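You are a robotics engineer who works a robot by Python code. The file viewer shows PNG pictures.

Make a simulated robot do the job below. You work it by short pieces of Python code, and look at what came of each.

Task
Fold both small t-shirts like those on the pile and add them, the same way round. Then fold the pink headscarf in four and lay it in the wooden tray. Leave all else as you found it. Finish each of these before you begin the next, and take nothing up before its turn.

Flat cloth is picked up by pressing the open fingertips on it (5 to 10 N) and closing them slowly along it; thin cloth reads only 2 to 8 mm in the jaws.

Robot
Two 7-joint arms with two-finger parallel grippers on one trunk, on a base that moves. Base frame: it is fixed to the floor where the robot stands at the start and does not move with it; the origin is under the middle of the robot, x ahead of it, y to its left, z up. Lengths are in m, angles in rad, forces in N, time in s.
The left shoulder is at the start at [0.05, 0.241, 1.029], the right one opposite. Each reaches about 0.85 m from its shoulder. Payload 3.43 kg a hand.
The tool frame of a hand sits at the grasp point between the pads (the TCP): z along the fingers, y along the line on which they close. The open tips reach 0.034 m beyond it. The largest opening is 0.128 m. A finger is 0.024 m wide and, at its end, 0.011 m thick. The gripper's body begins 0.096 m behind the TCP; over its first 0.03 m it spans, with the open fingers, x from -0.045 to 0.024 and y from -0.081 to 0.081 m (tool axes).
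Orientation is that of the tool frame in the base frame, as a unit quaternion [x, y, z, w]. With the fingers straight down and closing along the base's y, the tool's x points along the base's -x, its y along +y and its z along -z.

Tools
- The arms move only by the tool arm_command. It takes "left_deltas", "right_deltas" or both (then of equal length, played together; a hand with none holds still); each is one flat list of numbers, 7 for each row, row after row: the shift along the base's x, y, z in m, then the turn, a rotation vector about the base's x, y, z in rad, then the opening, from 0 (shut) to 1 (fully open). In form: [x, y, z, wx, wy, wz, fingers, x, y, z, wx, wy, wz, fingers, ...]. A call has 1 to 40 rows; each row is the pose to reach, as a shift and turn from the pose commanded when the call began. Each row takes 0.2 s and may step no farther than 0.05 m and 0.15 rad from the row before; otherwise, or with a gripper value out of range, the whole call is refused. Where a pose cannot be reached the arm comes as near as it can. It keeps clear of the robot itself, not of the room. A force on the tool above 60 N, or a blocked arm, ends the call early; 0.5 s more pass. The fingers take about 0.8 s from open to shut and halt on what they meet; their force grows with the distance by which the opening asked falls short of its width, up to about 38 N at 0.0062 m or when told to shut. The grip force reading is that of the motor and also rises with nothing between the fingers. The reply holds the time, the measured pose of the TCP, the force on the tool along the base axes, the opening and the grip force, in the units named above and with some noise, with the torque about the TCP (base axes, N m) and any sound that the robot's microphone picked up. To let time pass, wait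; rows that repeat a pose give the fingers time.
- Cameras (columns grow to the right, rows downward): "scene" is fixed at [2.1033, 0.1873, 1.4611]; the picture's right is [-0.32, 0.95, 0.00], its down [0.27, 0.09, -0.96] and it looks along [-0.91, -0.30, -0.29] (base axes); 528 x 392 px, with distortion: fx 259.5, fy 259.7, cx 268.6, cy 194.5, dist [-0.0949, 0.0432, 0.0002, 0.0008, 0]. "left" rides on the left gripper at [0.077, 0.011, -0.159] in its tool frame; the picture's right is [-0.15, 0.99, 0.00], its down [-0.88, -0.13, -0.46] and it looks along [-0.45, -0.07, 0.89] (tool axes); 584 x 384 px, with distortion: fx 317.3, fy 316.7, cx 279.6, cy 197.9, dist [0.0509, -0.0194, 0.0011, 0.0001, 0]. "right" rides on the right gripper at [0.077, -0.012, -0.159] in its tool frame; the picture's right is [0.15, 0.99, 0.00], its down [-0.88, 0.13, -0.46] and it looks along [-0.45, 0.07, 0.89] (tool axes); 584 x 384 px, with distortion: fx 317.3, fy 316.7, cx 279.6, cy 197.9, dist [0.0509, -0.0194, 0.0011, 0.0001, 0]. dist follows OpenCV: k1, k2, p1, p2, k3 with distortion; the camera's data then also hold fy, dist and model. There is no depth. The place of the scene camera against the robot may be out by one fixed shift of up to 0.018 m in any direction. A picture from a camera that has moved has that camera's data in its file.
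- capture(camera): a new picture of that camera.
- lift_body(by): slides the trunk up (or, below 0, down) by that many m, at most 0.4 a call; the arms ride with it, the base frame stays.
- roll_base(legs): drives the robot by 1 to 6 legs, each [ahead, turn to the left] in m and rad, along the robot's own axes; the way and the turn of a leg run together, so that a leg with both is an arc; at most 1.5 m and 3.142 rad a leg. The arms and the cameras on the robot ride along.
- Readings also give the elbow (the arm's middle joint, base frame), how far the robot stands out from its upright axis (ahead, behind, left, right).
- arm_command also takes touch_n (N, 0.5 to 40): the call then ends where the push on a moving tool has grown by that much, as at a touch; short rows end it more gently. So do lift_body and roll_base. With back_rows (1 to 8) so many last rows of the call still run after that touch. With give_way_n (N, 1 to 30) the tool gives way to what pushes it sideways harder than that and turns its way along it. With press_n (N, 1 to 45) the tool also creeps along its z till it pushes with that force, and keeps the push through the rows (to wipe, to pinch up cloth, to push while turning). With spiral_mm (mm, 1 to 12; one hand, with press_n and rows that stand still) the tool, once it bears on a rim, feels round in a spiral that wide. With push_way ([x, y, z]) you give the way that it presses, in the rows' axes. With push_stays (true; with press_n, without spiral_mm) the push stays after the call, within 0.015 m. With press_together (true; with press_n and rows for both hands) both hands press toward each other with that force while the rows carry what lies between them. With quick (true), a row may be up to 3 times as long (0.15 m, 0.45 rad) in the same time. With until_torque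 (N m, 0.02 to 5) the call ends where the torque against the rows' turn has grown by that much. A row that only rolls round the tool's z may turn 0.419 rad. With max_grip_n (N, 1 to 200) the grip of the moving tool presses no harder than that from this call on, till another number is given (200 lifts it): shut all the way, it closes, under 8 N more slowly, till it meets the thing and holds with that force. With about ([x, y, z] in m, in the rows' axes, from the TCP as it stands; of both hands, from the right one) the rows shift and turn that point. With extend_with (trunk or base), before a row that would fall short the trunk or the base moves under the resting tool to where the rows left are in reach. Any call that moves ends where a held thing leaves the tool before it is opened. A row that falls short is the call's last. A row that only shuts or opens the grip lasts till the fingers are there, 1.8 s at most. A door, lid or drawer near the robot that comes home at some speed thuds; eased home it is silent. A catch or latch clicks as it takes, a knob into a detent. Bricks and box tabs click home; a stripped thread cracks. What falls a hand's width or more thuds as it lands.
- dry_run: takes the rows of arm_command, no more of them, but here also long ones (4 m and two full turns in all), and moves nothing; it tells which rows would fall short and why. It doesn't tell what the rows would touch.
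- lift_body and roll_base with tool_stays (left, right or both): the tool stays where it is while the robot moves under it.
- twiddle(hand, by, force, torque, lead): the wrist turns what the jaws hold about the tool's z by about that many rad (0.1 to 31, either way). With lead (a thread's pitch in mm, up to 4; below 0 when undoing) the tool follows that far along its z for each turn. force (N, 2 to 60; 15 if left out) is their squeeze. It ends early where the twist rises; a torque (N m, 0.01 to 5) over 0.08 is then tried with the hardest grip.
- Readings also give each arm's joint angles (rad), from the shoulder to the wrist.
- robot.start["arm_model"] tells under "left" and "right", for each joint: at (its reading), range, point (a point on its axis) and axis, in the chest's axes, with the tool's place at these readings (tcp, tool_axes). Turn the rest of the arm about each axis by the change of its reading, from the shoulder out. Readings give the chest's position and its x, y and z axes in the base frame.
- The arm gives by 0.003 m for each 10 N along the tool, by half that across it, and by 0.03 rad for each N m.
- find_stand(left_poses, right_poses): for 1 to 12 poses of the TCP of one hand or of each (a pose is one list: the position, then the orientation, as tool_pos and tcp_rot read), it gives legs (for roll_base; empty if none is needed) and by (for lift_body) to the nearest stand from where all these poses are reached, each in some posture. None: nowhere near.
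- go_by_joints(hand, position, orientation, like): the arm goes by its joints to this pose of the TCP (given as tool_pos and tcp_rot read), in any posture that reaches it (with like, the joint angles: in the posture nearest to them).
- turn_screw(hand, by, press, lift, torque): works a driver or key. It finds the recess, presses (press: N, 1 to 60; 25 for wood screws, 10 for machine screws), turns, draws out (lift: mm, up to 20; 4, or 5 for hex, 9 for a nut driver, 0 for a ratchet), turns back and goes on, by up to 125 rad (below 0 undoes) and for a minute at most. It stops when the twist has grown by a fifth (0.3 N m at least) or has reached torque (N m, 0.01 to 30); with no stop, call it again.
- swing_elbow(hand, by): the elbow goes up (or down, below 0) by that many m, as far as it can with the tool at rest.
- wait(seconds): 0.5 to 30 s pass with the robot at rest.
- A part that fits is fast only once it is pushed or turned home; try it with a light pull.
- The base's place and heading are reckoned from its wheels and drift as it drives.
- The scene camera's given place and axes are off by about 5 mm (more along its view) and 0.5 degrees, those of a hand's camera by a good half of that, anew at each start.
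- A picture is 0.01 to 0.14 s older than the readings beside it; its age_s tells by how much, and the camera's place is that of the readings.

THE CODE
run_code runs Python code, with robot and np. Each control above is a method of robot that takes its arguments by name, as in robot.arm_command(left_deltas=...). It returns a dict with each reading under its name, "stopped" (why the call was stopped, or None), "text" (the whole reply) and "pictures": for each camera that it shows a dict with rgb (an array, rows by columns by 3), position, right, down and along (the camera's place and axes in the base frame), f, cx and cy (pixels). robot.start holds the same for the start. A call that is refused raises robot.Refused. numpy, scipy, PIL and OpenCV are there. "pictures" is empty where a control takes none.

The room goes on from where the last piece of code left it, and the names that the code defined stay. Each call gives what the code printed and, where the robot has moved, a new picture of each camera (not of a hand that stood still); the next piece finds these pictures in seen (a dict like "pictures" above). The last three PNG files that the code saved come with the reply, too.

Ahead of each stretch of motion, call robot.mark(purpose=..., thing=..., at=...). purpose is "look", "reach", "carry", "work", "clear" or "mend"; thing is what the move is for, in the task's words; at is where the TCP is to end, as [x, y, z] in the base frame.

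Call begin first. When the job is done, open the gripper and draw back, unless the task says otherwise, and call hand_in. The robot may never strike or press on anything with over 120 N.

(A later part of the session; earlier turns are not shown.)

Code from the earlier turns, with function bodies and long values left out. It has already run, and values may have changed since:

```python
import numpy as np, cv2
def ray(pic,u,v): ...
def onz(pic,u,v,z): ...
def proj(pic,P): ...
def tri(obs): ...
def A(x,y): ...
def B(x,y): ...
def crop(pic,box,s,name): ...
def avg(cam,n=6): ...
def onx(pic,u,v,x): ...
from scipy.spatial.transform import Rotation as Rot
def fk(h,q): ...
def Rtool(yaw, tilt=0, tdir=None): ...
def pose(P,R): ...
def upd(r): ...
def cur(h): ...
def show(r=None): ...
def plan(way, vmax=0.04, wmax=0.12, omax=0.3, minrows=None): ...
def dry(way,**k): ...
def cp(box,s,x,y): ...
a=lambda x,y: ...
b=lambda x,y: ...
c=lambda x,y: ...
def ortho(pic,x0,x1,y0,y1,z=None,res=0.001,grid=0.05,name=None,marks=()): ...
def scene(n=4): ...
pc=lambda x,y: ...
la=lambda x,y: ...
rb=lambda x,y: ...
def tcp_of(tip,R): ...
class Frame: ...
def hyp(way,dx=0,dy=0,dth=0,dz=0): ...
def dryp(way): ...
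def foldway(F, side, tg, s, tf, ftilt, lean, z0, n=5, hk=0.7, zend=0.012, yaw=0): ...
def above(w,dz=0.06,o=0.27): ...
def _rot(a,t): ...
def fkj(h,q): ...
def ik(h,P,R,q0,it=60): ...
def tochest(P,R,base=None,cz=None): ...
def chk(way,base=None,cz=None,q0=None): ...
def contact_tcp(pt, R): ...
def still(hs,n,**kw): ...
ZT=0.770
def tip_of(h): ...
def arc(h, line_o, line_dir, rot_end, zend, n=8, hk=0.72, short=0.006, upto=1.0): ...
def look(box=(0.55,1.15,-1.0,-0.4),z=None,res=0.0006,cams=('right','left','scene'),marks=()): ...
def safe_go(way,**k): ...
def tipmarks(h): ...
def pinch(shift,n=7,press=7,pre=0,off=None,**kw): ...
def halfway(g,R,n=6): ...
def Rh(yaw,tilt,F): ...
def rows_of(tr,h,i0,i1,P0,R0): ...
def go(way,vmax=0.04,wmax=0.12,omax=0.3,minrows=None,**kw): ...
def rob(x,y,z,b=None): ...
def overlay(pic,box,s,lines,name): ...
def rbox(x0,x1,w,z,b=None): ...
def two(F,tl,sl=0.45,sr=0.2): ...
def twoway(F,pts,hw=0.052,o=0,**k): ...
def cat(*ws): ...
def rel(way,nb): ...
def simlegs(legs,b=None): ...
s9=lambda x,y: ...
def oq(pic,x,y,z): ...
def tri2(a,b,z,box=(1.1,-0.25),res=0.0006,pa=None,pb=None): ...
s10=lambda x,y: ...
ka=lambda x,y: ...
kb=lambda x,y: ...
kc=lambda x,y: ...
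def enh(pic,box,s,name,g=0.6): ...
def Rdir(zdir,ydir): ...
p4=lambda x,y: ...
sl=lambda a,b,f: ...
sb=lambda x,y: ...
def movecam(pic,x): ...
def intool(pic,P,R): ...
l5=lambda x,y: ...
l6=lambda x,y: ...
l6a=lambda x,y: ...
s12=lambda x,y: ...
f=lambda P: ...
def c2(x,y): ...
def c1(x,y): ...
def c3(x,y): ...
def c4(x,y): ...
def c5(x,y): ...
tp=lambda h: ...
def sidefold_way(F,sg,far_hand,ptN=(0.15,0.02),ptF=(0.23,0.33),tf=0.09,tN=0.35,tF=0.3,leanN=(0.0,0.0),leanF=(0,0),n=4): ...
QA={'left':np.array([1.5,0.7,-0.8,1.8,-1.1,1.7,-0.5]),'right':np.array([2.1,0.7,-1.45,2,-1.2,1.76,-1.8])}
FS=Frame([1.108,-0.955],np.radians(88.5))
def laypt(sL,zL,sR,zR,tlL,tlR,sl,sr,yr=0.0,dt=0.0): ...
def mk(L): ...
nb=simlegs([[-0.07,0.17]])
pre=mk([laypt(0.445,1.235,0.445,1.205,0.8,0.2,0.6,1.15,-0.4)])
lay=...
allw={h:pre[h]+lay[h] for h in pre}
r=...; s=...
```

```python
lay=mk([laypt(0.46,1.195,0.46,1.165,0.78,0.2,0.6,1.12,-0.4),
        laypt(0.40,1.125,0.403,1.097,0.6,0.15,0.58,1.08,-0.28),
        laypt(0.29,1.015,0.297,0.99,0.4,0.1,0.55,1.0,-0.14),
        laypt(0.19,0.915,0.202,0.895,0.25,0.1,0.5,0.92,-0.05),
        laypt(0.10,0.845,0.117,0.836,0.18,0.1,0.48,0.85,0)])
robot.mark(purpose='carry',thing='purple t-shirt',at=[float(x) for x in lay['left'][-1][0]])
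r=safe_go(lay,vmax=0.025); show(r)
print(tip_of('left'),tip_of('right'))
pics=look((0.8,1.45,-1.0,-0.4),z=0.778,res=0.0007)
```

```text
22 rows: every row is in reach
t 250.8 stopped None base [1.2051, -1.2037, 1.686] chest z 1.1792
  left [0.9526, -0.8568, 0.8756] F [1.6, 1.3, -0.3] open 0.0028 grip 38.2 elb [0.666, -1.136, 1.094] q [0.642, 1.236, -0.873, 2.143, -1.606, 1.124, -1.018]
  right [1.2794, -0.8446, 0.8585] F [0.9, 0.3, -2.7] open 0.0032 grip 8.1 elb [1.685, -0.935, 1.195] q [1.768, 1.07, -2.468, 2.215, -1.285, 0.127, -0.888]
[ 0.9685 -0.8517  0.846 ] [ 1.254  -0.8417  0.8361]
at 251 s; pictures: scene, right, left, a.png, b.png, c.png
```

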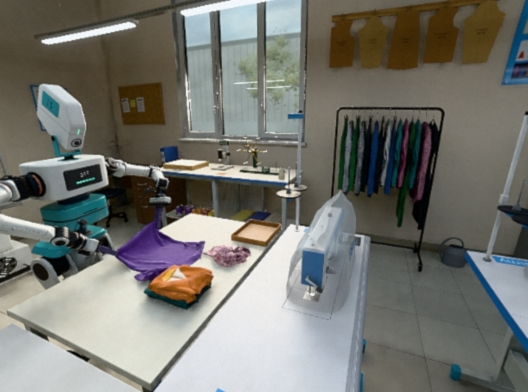

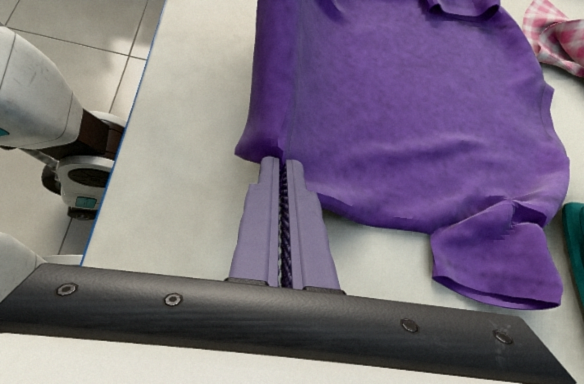

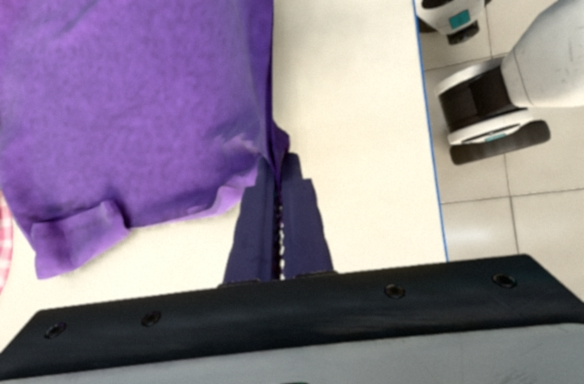

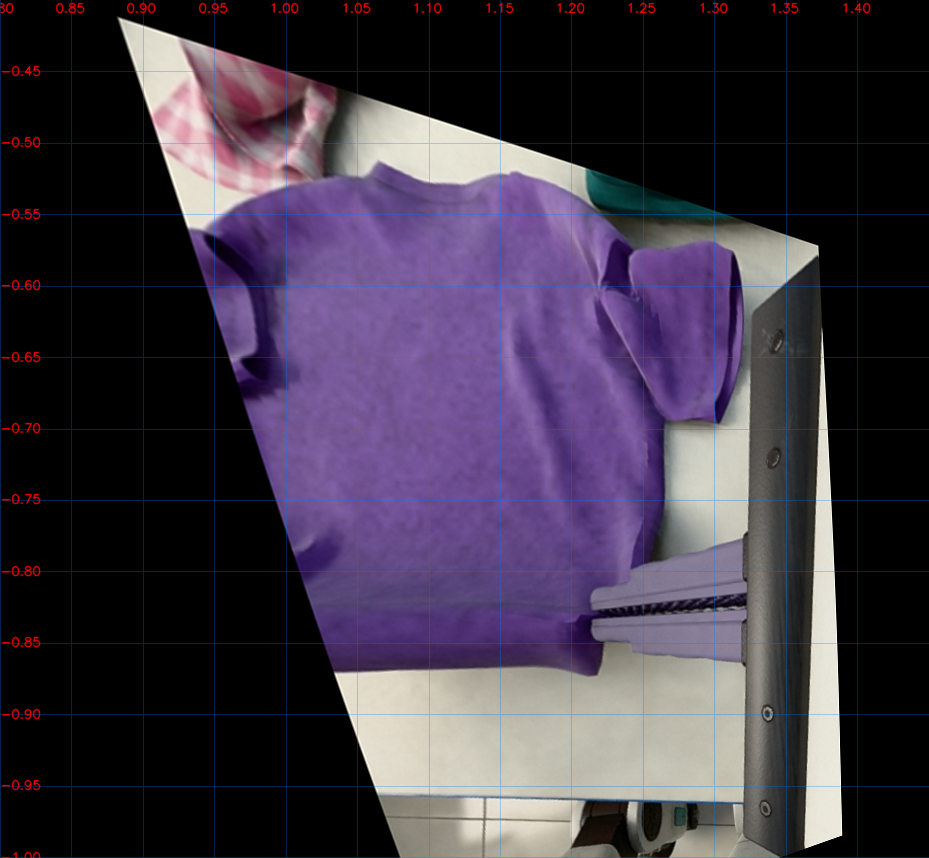

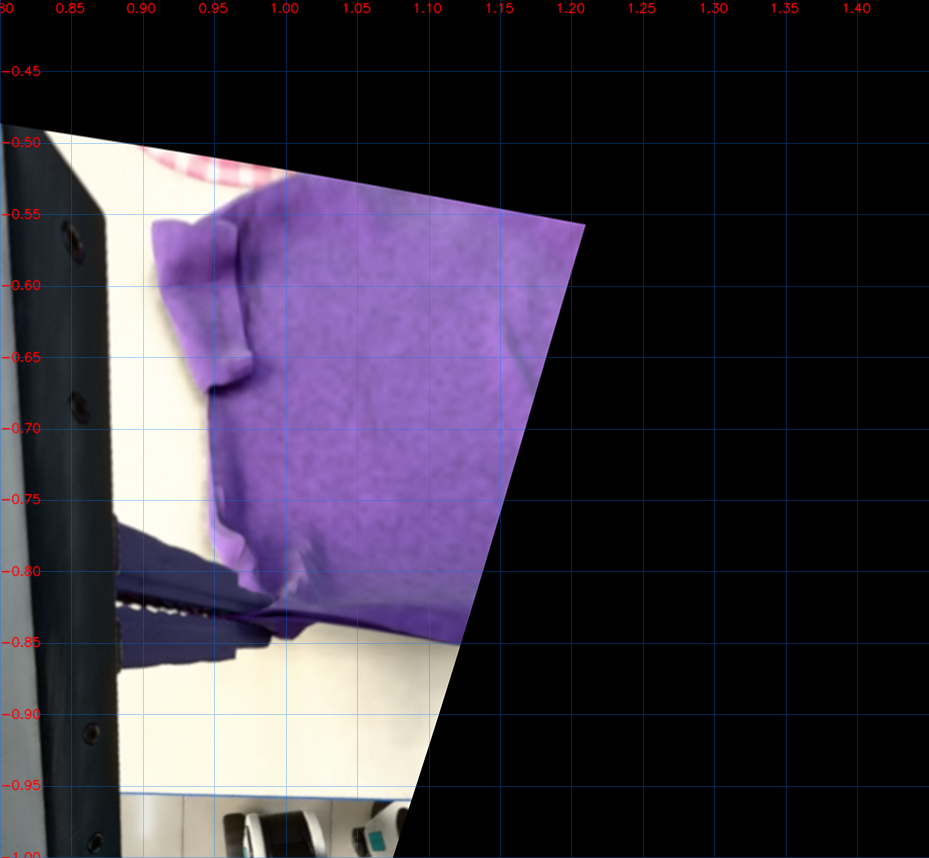

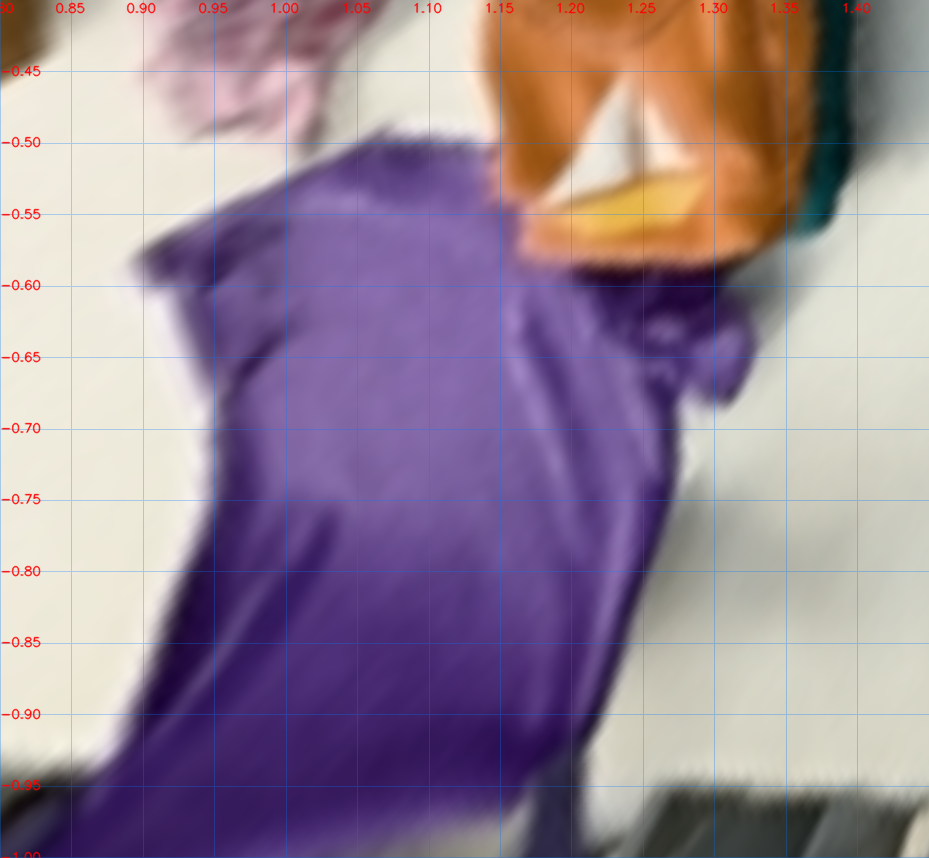

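```python
lay=mk([laypt(0.04,0.808,0.062,0.815,0.2,0.1,0.45,0.85,0.0),
        laypt(0.032,0.784,0.066,0.787,0.25,0.1,0.45,0.85,0.0)])
robot.mark(purpose='carry',thing='purple t-shirt',at=[float(x) for x in lay['left'][-1][0]])
r=safe_go(lay,vmax=0.016); show(r)
print(tip_of('left'),tip_of('right'))
Rr=avg('right',3); L=avg('left',3)
enh(Rr,(60,0,460,300),2.5,'a.png',0.7); enh(L,(100,0,500,300),2.5,'b.png',0.9)
s=scene(6); enh(s,(70,200,230,310),6,'c.png',0.6)
```

```text
7 rows: every row is in reach
t 253.3 stopped None base [1.2051, -1.2037, 1.686] chest z 1.1786
  left [0.9516, -0.9262, 0.8135] F [-1.7, 0.9, 1.3] open 0.0028 grip 37.8 elb [0.655, -1.183, 1.124] q [0.386, 1.417, -0.986, 2.307, -1.878, 0.766, -0.965]
  right [1.2771, -0.8952, 0.8097] F [-1.4, -2.5, -1.1] open 0.0032 grip 7.9 elb [1.701, -0.963, 1.13] q [1.295, 1.162, -2.171, 2.25, -2.238, 0.173, -0.182]
[ 0.9667 -0.919   0.7839] [ 1.2516 -0.8922  0.7874]
at 254 s; pictures: scene, right, left, a.png, b.png, c.png
```

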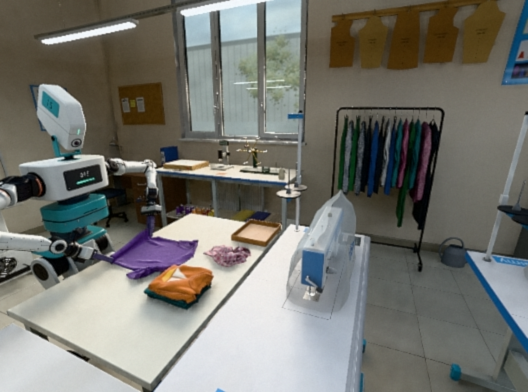

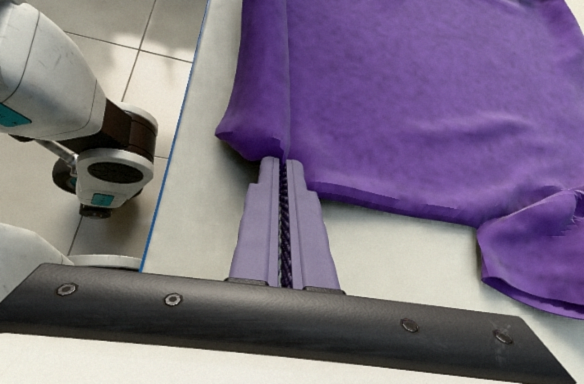

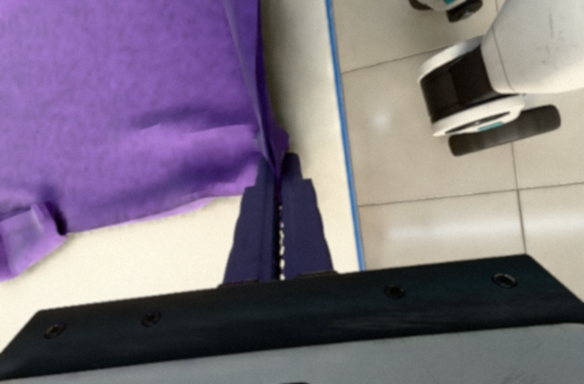

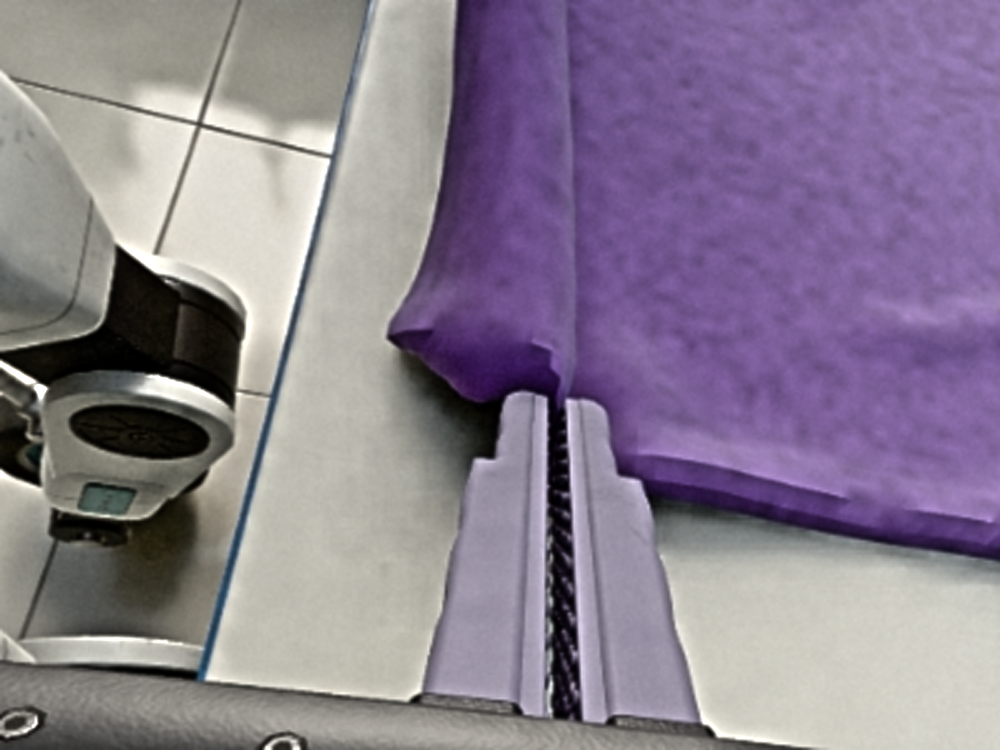

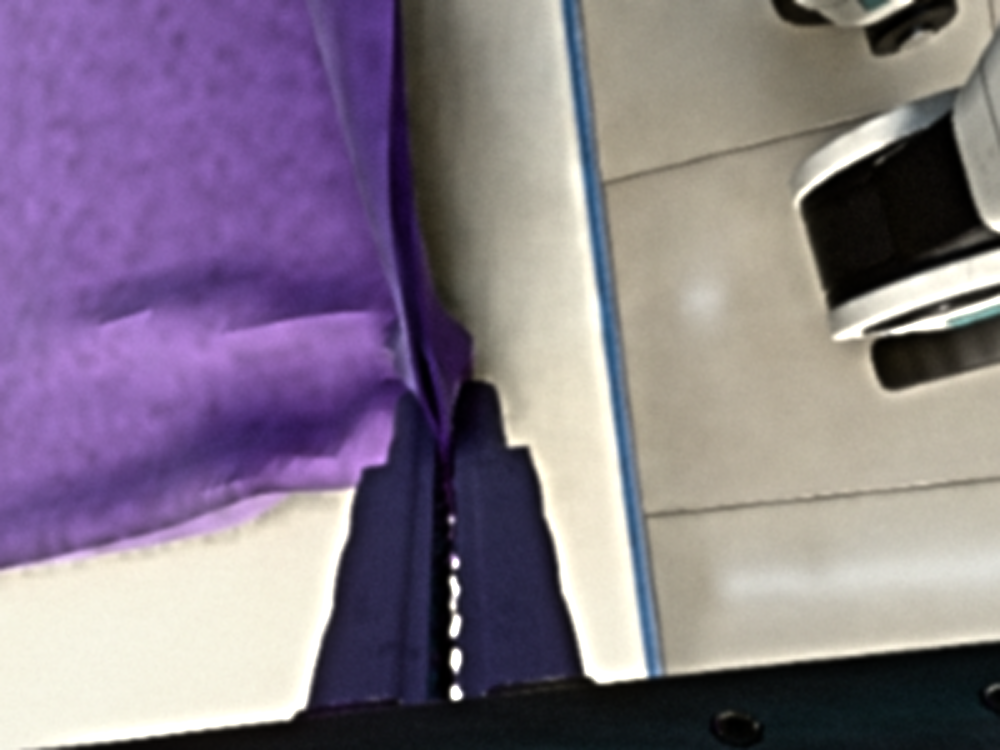

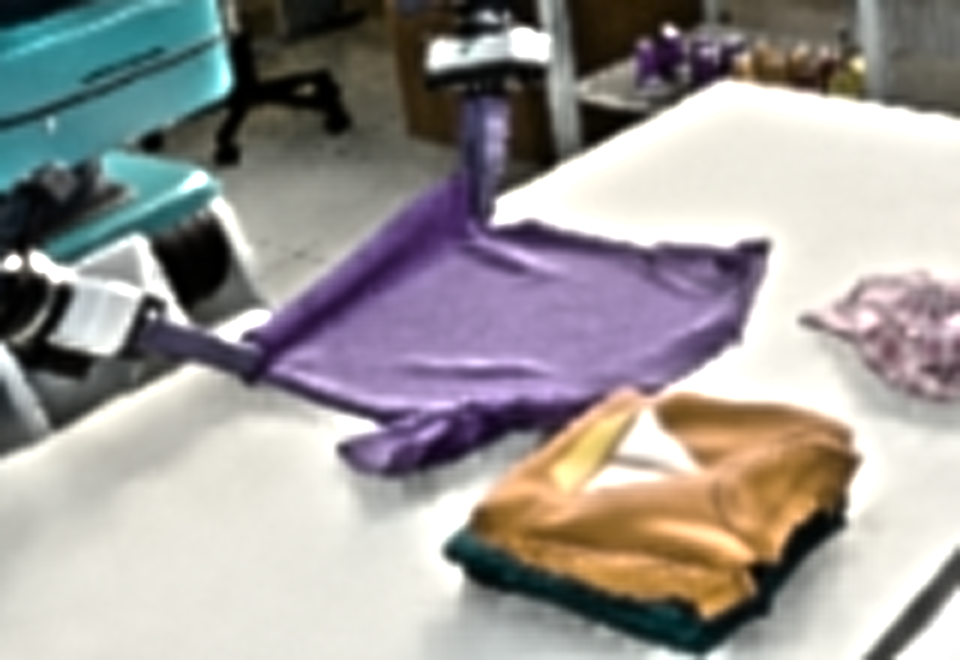

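```python
a1=laypt(0.030,0.787,0.066,0.789,0.3,0.1,0.45,0.85)
a2=laypt(-0.005,0.815,0.05,0.815,0.35,0.1,0.42,0.8)
wl=[(a1[0][0],a1[0][1],0.16),(a2[0][0],a2[0][1],0.22)]
wr=[(a1[1][0]+[0.003,0,0],a1[1][1],0.16),(a2[1][0]+[0.03,0,0],a2[1][1],0.22)]
RLm=Rtool(FS.ang+0.9,0.0); RLm=Rot.from_rotvec(-FS.S*0.3)*RLm
RRm=Rot.from_rotvec(FS.S*0.45)*Rot.from_rotvec(0.2*FS.T)*Rtool(FS.ang-0.9,0)
RLh=Rot.from_rotvec(-FS.S*0.25)*Rtool(FS.ang,0.0); RRh=Rtool(FS.ang,0.4)
wl+=[(tcp_of(FS.P(-0.06,0.0,0.88),RLm),RLm,0.26),(tcp_of(FS.P(0.13,0.03,0.88),RLh),RLh,0.26)]
wr+=[(tcp_of(FS.P(0.21,0.15,0.89),RRm),RRm,0.26),(tcp_of(FS.P(0.20,0.28,0.89),RRh),RRh,0.26)]
way={'left':wl,'right':wr}
_=chk(way)
robot.mark(purpose='clear',thing='purple t-shirt',at=[float(x) for x in wl[1][0]])
r=dry(way,vmax=[0.02,0.015,0.04,0.04],minrows=[3,0,0,0])
```

```text
0  l e=0.000 mg=0.17(j4) q=[ 0.4  1.5 -1.   2.3 -2.   0.7 -0.9] r e=0.000 mg=0.26(j4) q=[ 1.3  1.2 -2.2  2.2 -2.2  0.2 -0.2] d=0.330
1  l e=0.013 mg=0.00(j4) q=[ 0.3  1.6 -1.   2.5 -2.1  0.6 -0.7] r e=0.000 mg=0.13(j4) q=[ 1.4  1.3 -2.2  2.4 -2.   0.3 -0.5] d=0.358
2  l e=0.000 mg=0.03(j4) q=[ 0.7  0.9 -0.9  2.5 -1.8  1.7 -1. ] r e=0.000 mg=0.13(j4) q=[ 1.8  1.2 -2.1  2.4 -1.8  0.8 -0.8] d=0.328
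3  l e=0.000 mg=0.35(j6) q=[ 1.1  0.2 -1.3  2.1 -1.9  1.7 -1.5] r e=0.000 mg=0.44(j3) q=[ 1.9  0.6 -2.1  2.  -1.9  1.1 -1.6] d=0.196
22 rows: left hand would fall short: row 7, 8, 9, 10, 11, 12, 13 (row 7: joint 4 at its end (1 is at the shoulder); short by 0.012 m and 0.087 rad; another posture of the arm reaches the last pose; with extend_with the robot looks for a place from which the rows are in reach)
at 254 s; pictures: scene
```

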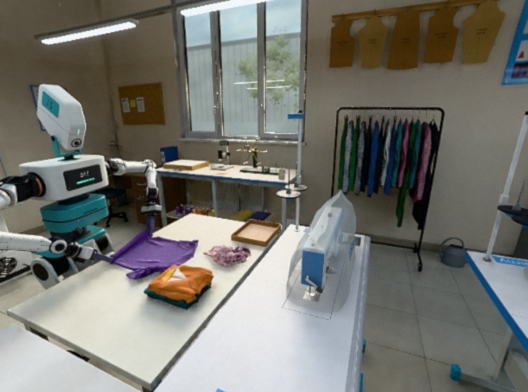

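```python
a1=laypt(0.028,0.787,0.066,0.789,0.22,0.1,0.45,0.85)
a2=laypt(-0.005,0.815,0.05,0.815,0.0,0.1,0.42,0.8)
wl=[(a1[0][0],a1[0][1],0.16),(a2[0][0],a2[0][1],0.22)]
RLm=Rot.from_rotvec(-FS.S*0.3)*Rot.from_rotvec(-0.15*FS.T)*Rtool(FS.ang+0.9,0.0)
RLh=Rot.from_rotvec(-FS.S*0.25)*Rtool(FS.ang,-0.05)
wl+=[(tcp_of(FS.P(-0.06,0.01,0.875),RLm),RLm,0.26),(tcp_of(FS.P(0.13,0.03,0.88),RLh),RLh,0.26)]
way={'left':wl,'right':wr}
r=safe_go(way,vmax=[0.02,0.015,0.04,0.04],minrows=[3,0,0,0]); show(r)
pics=look((0.8,1.45,-1.02,-0.45),z=0.776,res=0.0007)
```

```text
22 rows: every row is in reach
t 258.6 stopped None base [1.205, -1.2037, 1.686] chest z 1.1787
  left [1.2309, -0.9264, 0.913] F [-1.0, 0.8, 0.1] open 0.0325 grip 0.0 elb [0.891, -0.913, 1.038] q [1.079, 0.185, -1.29, 2.077, -1.888, 1.695, -1.529]
  right [1.3155, -0.6944, 0.9209] F [-1.4, 0.2, 0.2] open 0.0311 grip 0.1 elb [1.585, -0.858, 1.245] q [1.871, 0.656, -2.063, 1.998, -1.902, 1.166, -1.564]
at 259 s; pictures: scene, right, left, a.png, b.png, c.png
```

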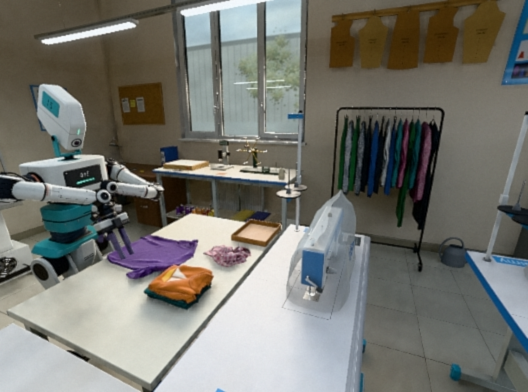

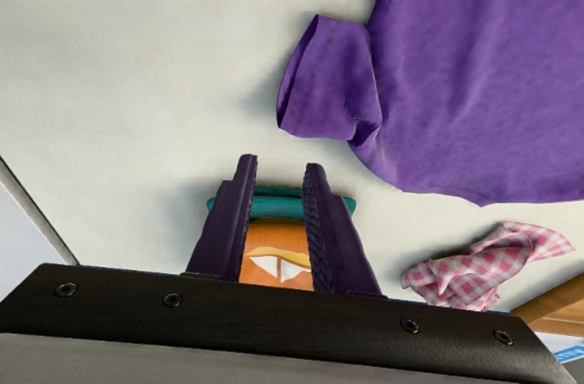

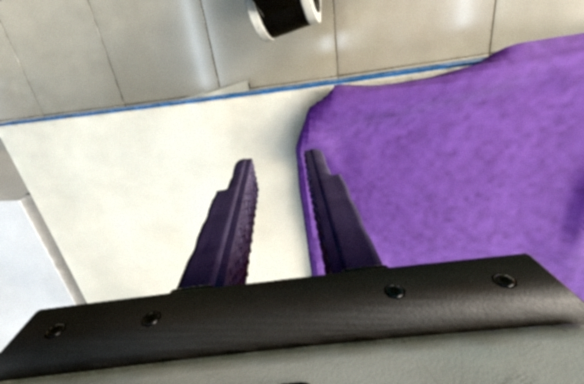

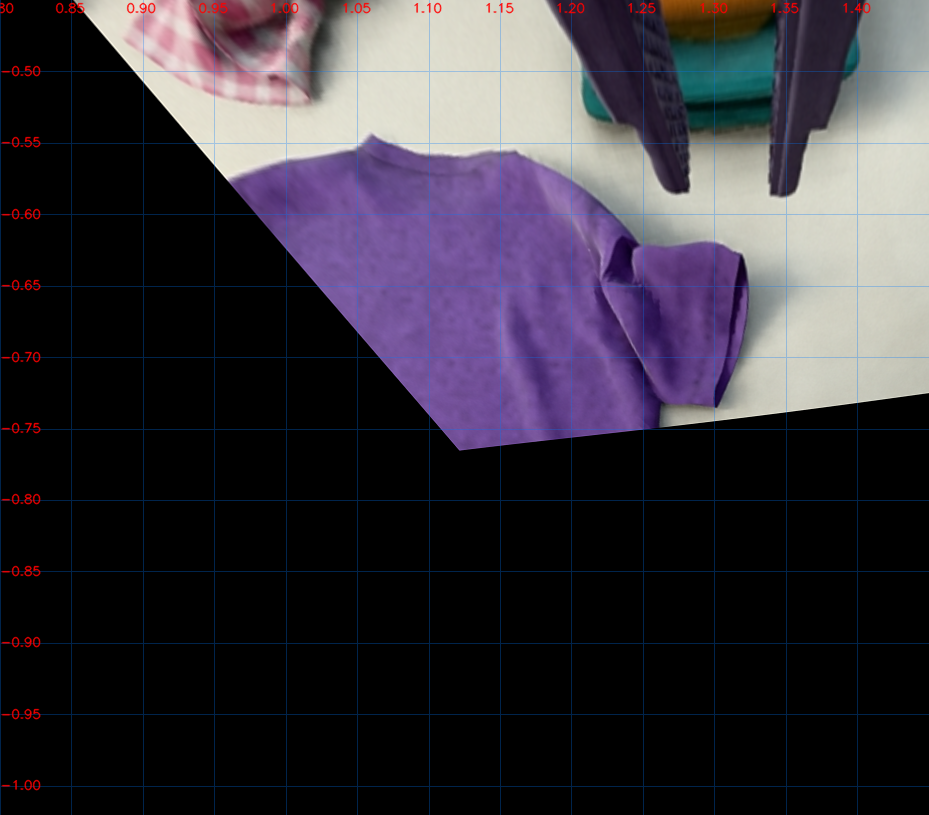

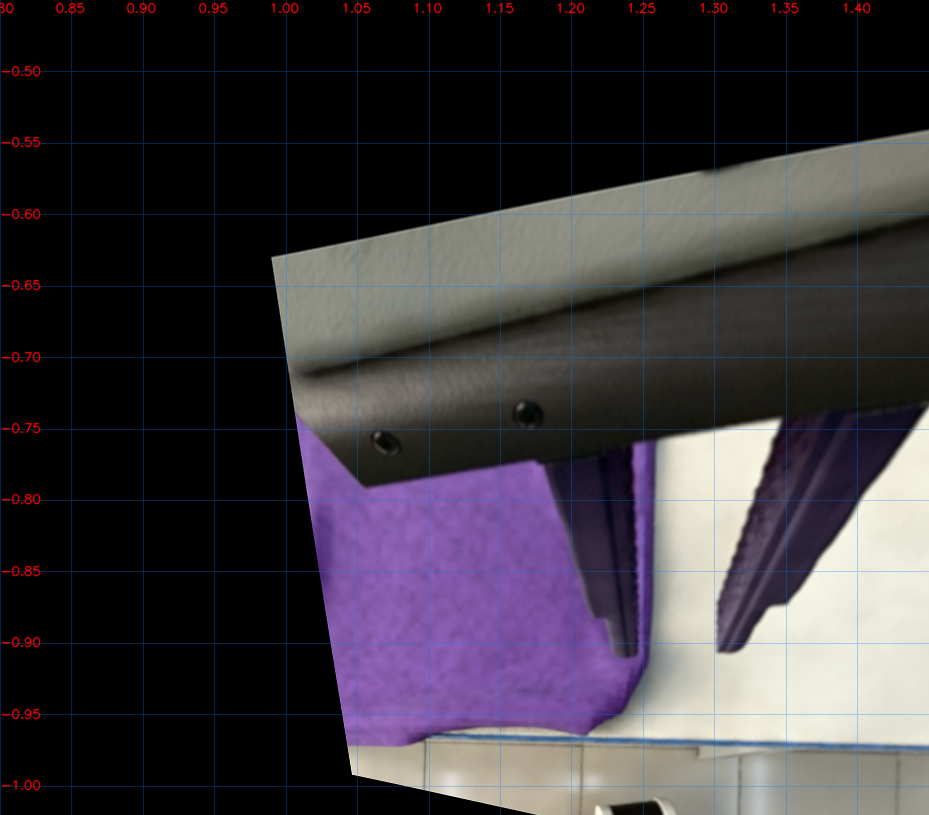

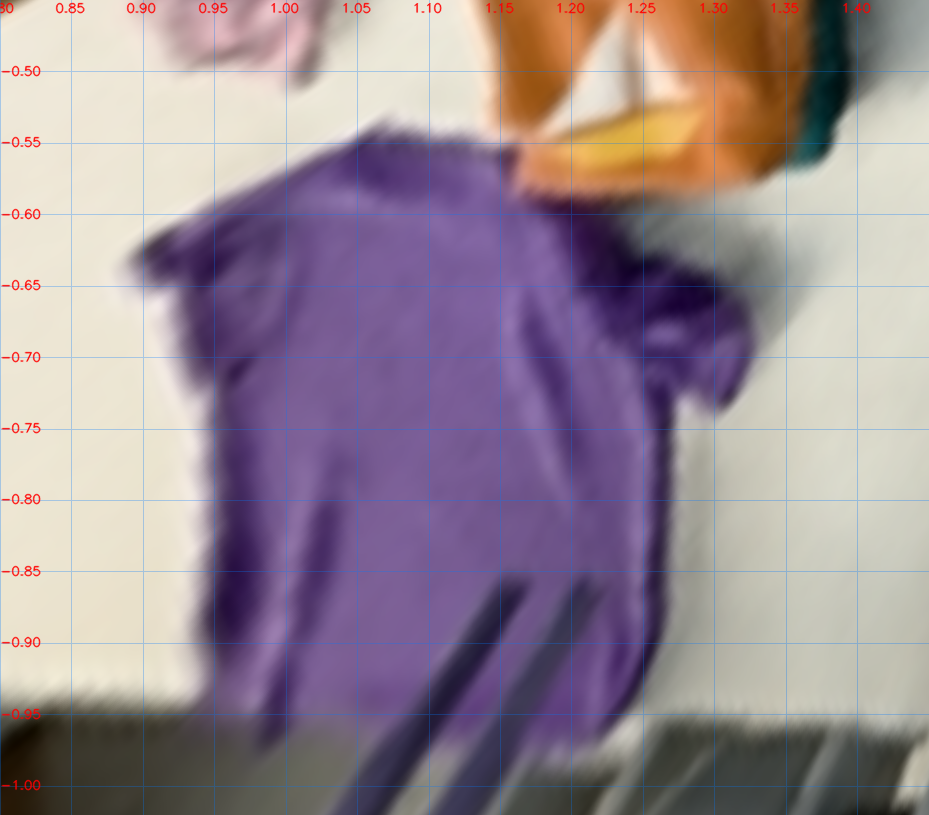

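```python
L=avg('left',8); Rr=avg('right',8); s=scene(8)
enh(L,(270,20,584,230),3.5,'a.png',0.8)
enh(Rr,(250,0,450,200),5,'b.png',0.6)
enh(s,(90,220,210,290),8,'c.png',0.5)
```

```text
at 259 s; pictures: a.png, b.png, c.png
```

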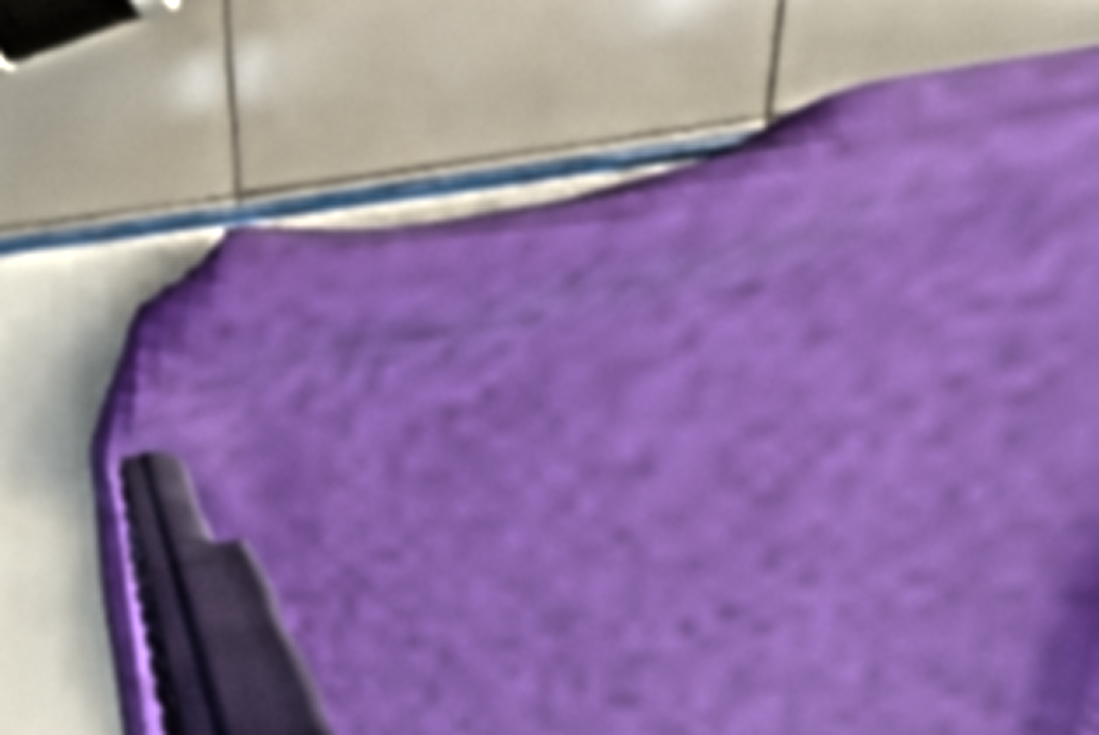

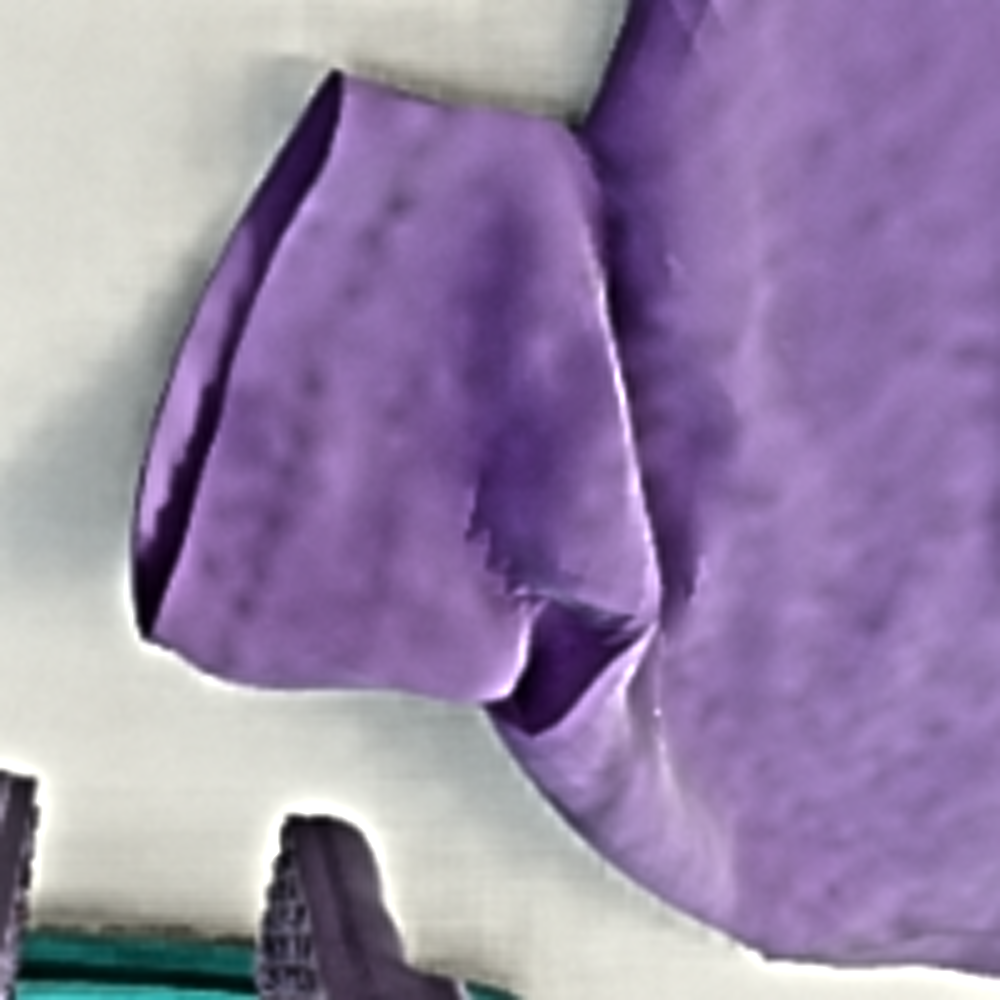

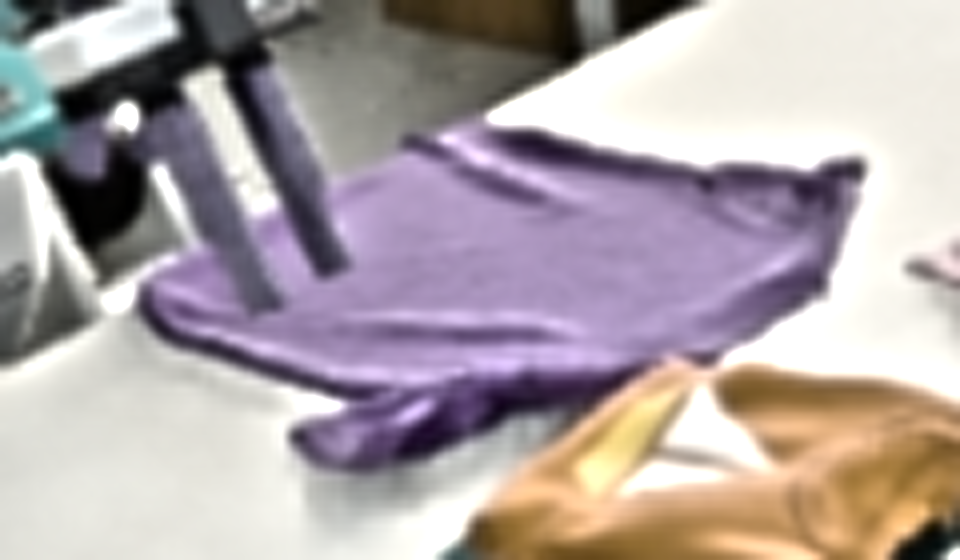

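```python
FS=Frame([1.101,-0.97],np.radians(89.0))
RL0=Rtool(FS.ang,0.0); RR0=Rtool(FS.ang,0.4)
pL=np.array([1.241,-0.915,0]); pR=np.array([1.309,-0.66,0])
print(FS.inv(pL),FS.inv(pR))
down={'left':[(contact_tcp(pL+[0,0,ZT+0.016],RL0),RL0,0.27)],'right':[(contact_tcp(pR+[0,0,ZT+0.018],RR0),RR0,0.27)]}
def arcpts(tip,R,F,t_end,s_end,zend,rot_end,hk=0.72,n=6,rad=None):
    t0,s0=F.inv(tip)[:2]; W=[]; c=(t0+t_end)/2; r_=(t0-t_end)/2; H=hk*(abs(r_) if rad is None else rad)
    for i in range(1,n+1):
        f=i/n; a=np.pi*f
        pt=F.P(c+r_*np.cos(a),s0+(s_end-s0)*f,tip[2]+(zend-tip[2])*f+H*np.sin(a))
        Ri=Rot.from_rotvec(np.array(rot_end)*f)*R
        W.append((tcp_of(pt,Ri),Ri,None))
    return W
tL=pL+[-0.016,0,ZT+0.002]; tR=pR+[-0.016,0,ZT+0.004]
fw={'left':arcpts(tL,RL0,FS,0.045,0.055,ZT+0.018,-FS.S*0.65,hk=1.0),'right':arcpts(tR,RR0,FS,-0.035,0.31,ZT+0.024,-FS.S*0.35,hk=0.75)}
allw={h:down[h]+fw[h] for h in down}
_=chk(allw); r=dry(allw)
```

```text
[0.139  0.0574] [0.2026 0.3136]
0  l e=0.000 mg=0.35(j6) q=[ 1.1  0.  -1.6  1.8 -2.   1.7 -1.5] r e=0.000 mg=0.42(j3) q=[ 1.7  0.5 -2.1  1.8 -2.1  1.  -1.5] d=0.172
1  l e=0.000 mg=0.43(j6) q=[ 1.1  0.2 -1.5  2.  -2.   1.6 -1.5] r e=0.000 mg=0.46(j3) q=[ 1.7  0.4 -2.1  1.8 -2.   1.1 -1.5] d=0.166
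2  l e=0.000 mg=0.43(j4) q=[ 1.1  0.3 -1.5  2.1 -2.   1.5 -1.6] r e=0.000 mg=0.52(j3) q=[ 1.7  0.3 -2.   1.7 -1.9  1.2 -1.5] d=0.163
3  l e=0.000 mg=0.34(j4) q=[ 1.   0.5 -1.4  2.2 -2.   1.4 -1.7] r e=0.000 mg=0.48(j2) q=[ 1.7  0.1 -2.   1.5 -1.8  1.3 -1.6] d=0.159
4  l e=0.000 mg=0.29(j4) q=[ 1.   0.7 -1.4  2.2 -2.   1.3 -1.8] r e=0.000 mg=0.28(j2) q=[ 1.6 -0.1 -1.9  1.2 -1.8  1.5 -1.7] d=0.156
5  l e=0.000 mg=0.30(j4) q=[ 0.9  0.8 -1.4  2.2 -1.9  1.1 -1.9] r e=0.000 mg=0.09(j2) q=[ 1.4 -0.3 -1.7  0.9 -2.1  1.6 -1.8] d=0.149
6  l e=0.000 mg=0.35(j4) q=[ 0.8  0.9 -1.4  2.2 -1.9  0.9 -2.1] r e=0.083 mg=0.00(j2) q=[ 1.2 -0.4 -1.6  0.5 -2.3  1.5 -2. ] d=0.177
16 rows: right hand would fall short: row 14, 15, 16 (row 14: the arm would meet the robot's body; short by 0.003 m and 0.0 rad; no clear posture reaches the last pose from here; it does with the tool turned by [-0.035, 0.244, 0.087] rad about the base axes; with extend_with the robot looks for a place from which the rows are in reach)
at 259 s; pictures: scene
```

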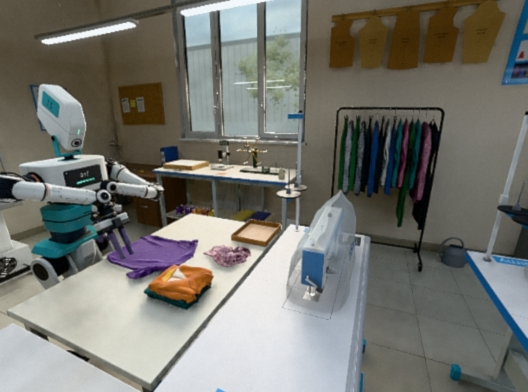

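```python
fw={'left':arcpts(tL,RL0,FS,0.045,0.055,ZT+0.018,-FS.S*0.6,hk=1.0),'right':arcpts(tR,RR0,FS,-0.035,0.31,ZT+0.024,FS.S*0.0,hk=0.75)}
allw={h:down[h]+fw[h] for h in down}
_=chk(allw); r=dry(allw)
if 'every row' in r['text']:
    robot.mark(purpose='reach',thing='purple t-shirt sleeve and hem',at=[float(x) for x in down['right'][0][0]])
    r=go(down,vmax=0.03); show(r)
    L=avg('left',4); Rr=avg('right',4)
    enh(L,(130,40,450,280),3,'a.png',0.8); enh(Rr,(130,40,450,280),3,'b.png',0.6)
```

```text
0  l e=0.000 mg=0.35(j6) q=[ 1.1  0.  -1.6  1.8 -2.   1.7 -1.5] r e=0.000 mg=0.42(j3) q=[ 1.7  0.5 -2.1  1.8 -2.1  1.  -1.5] d=0.172
1  l e=0.000 mg=0.42(j6) q=[ 1.1  0.2 -1.5  2.  -2.   1.6 -1.5] r e=0.000 mg=0.47(j3) q=[ 1.7  0.5 -2.1  1.8 -2.   1.1 -1.5] d=0.171
2  l e=0.000 mg=0.44(j4) q=[ 1.1  0.3 -1.5  2.1 -2.   1.5 -1.6] r e=0.000 mg=0.53(j3) q=[ 1.7  0.4 -2.   1.8 -1.9  1.1 -1.5] d=0.173
3  l e=0.000 mg=0.35(j4) q=[ 1.1  0.5 -1.4  2.2 -2.   1.4 -1.6] r e=0.000 mg=0.59(j3) q=[ 1.7  0.2 -2.   1.6 -1.8  1.2 -1.5] d=0.171
4  l e=0.000 mg=0.30(j4) q=[ 1.   0.6 -1.4  2.2 -2.   1.3 -1.8] r e=0.000 mg=0.46(j2) q=[ 1.7  0.1 -2.   1.4 -1.8  1.2 -1.5] d=0.168
5  l e=0.000 mg=0.30(j4) q=[ 0.9  0.8 -1.4  2.2 -2.   1.1 -1.9] r e=0.000 mg=0.33(j2) q=[ 1.6 -0.1 -1.9  1.3 -1.9  1.2 -1.6] d=0.166
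6  l e=0.000 mg=0.34(j4) q=[ 0.8  0.8 -1.4  2.2 -1.9  1.  -2.1] r e=0.000 mg=0.28(j2) q=[ 1.4 -0.1 -1.9  1.1 -2.   1.2 -1.6] d=0.169
16 rows: every row is in reach
t 259.9 stopped None base [1.2051, -1.2037, 1.686] chest z 1.1792
  left [1.2403, -0.9151, 0.8191] F [0.4, 1.3, 1.5] open 0.0325 grip 0.0 elb [0.942, -0.913, 1.023] q [1.042, 0.023, -1.541, 1.82, -2.082, 1.712, -1.522]
  right [1.308, -0.6644, 0.8223] F [-3.0, -0.4, -0.1] open 0.0343 grip 0.1 elb [1.553, -0.835, 1.192] q [1.656, 0.545, -2.142, 1.773, -2.068, 1.004, -1.543]
at 260 s; pictures: scene, right, left, a.png, b.png
```

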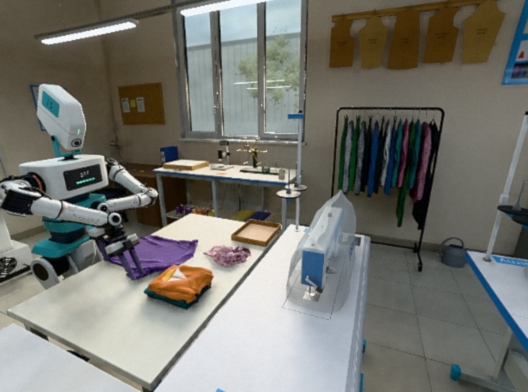

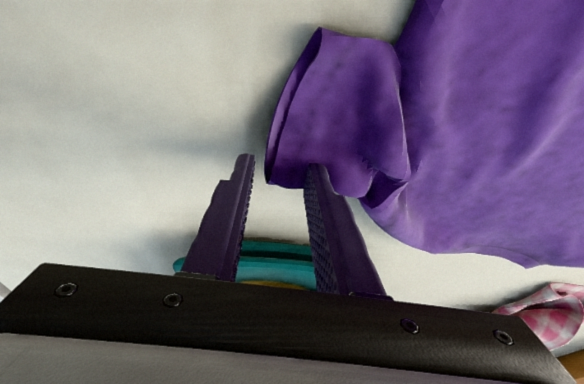

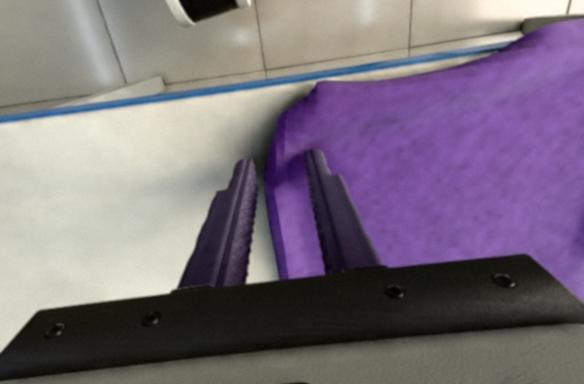

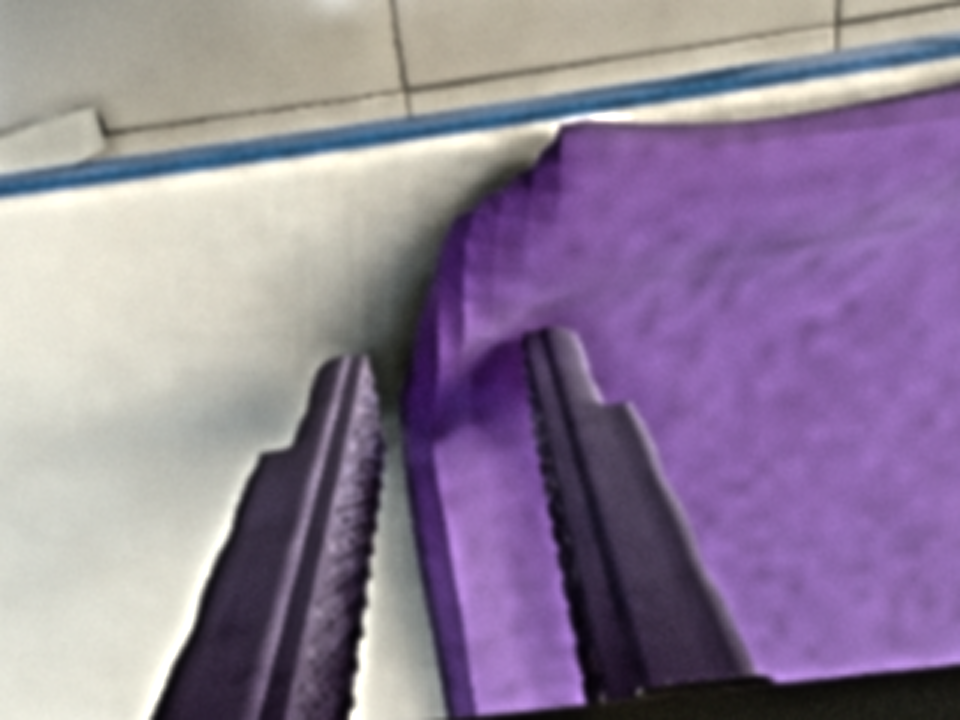

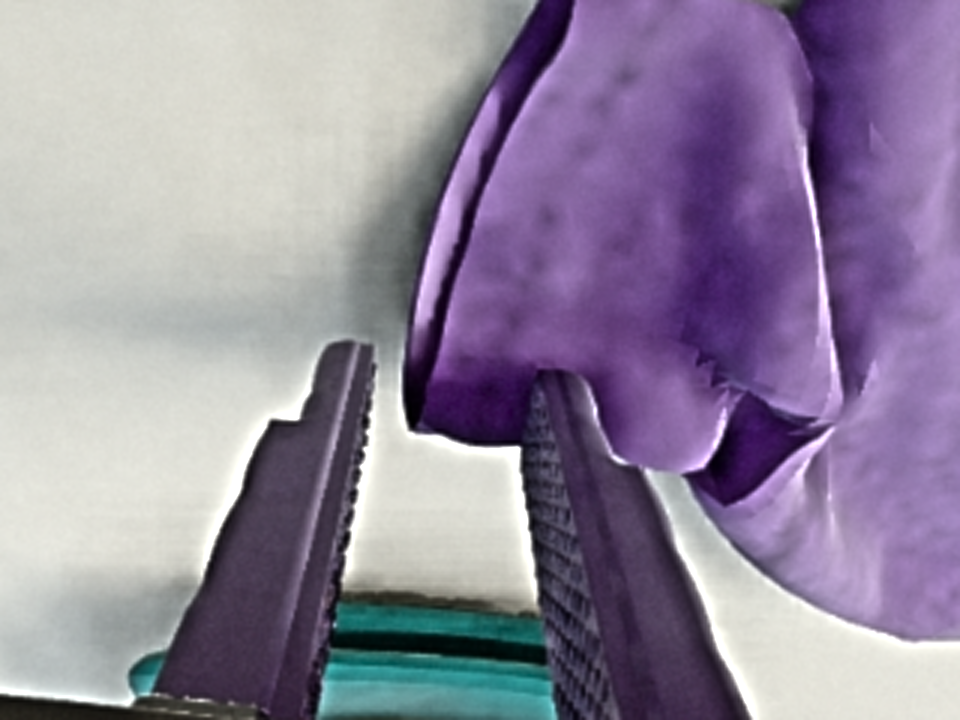

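```python
robot.mark(purpose='reach',thing='purple t-shirt sleeve and hem',at=[1.293,-0.664,0.806])
r=pinch({'left':-FS.T*0.014,'right':-FS.T*0.014},pre=6); show(r)
print(tip_of('left'),tip_of('right'))
L=avg('left',4); Rr=avg('right',4)
enh(L,(130,40,450,280),3,'a.png',0.8); enh(Rr,(130,40,450,280),3,'b.png',0.6)
```

```text
t 263.2 stopped None base [1.2051, -1.2037, 1.686] chest z 1.1792
  left [1.2274, -0.9147, 0.8075] F [1.0, 0.6, 5.5] open 0.0032 grip 12.0 elb [0.927, -0.917, 1.02] q [1.033, 0.072, -1.56, 1.843, -2.098, 1.679, -1.536]
  right [1.2943, -0.6636, 0.8078] F [-1.1, -0.9, 6.3] open 0.0035 grip 12.1 elb [1.538, -0.83, 1.18] q [1.613, 0.494, -2.135, 1.728, -2.094, 1.002, -1.511]
[ 1.2275 -0.9147  0.7735] [ 1.2947 -0.6503  0.7765]
at 263 s; pictures: scene, right, left, a.png, b.png
```

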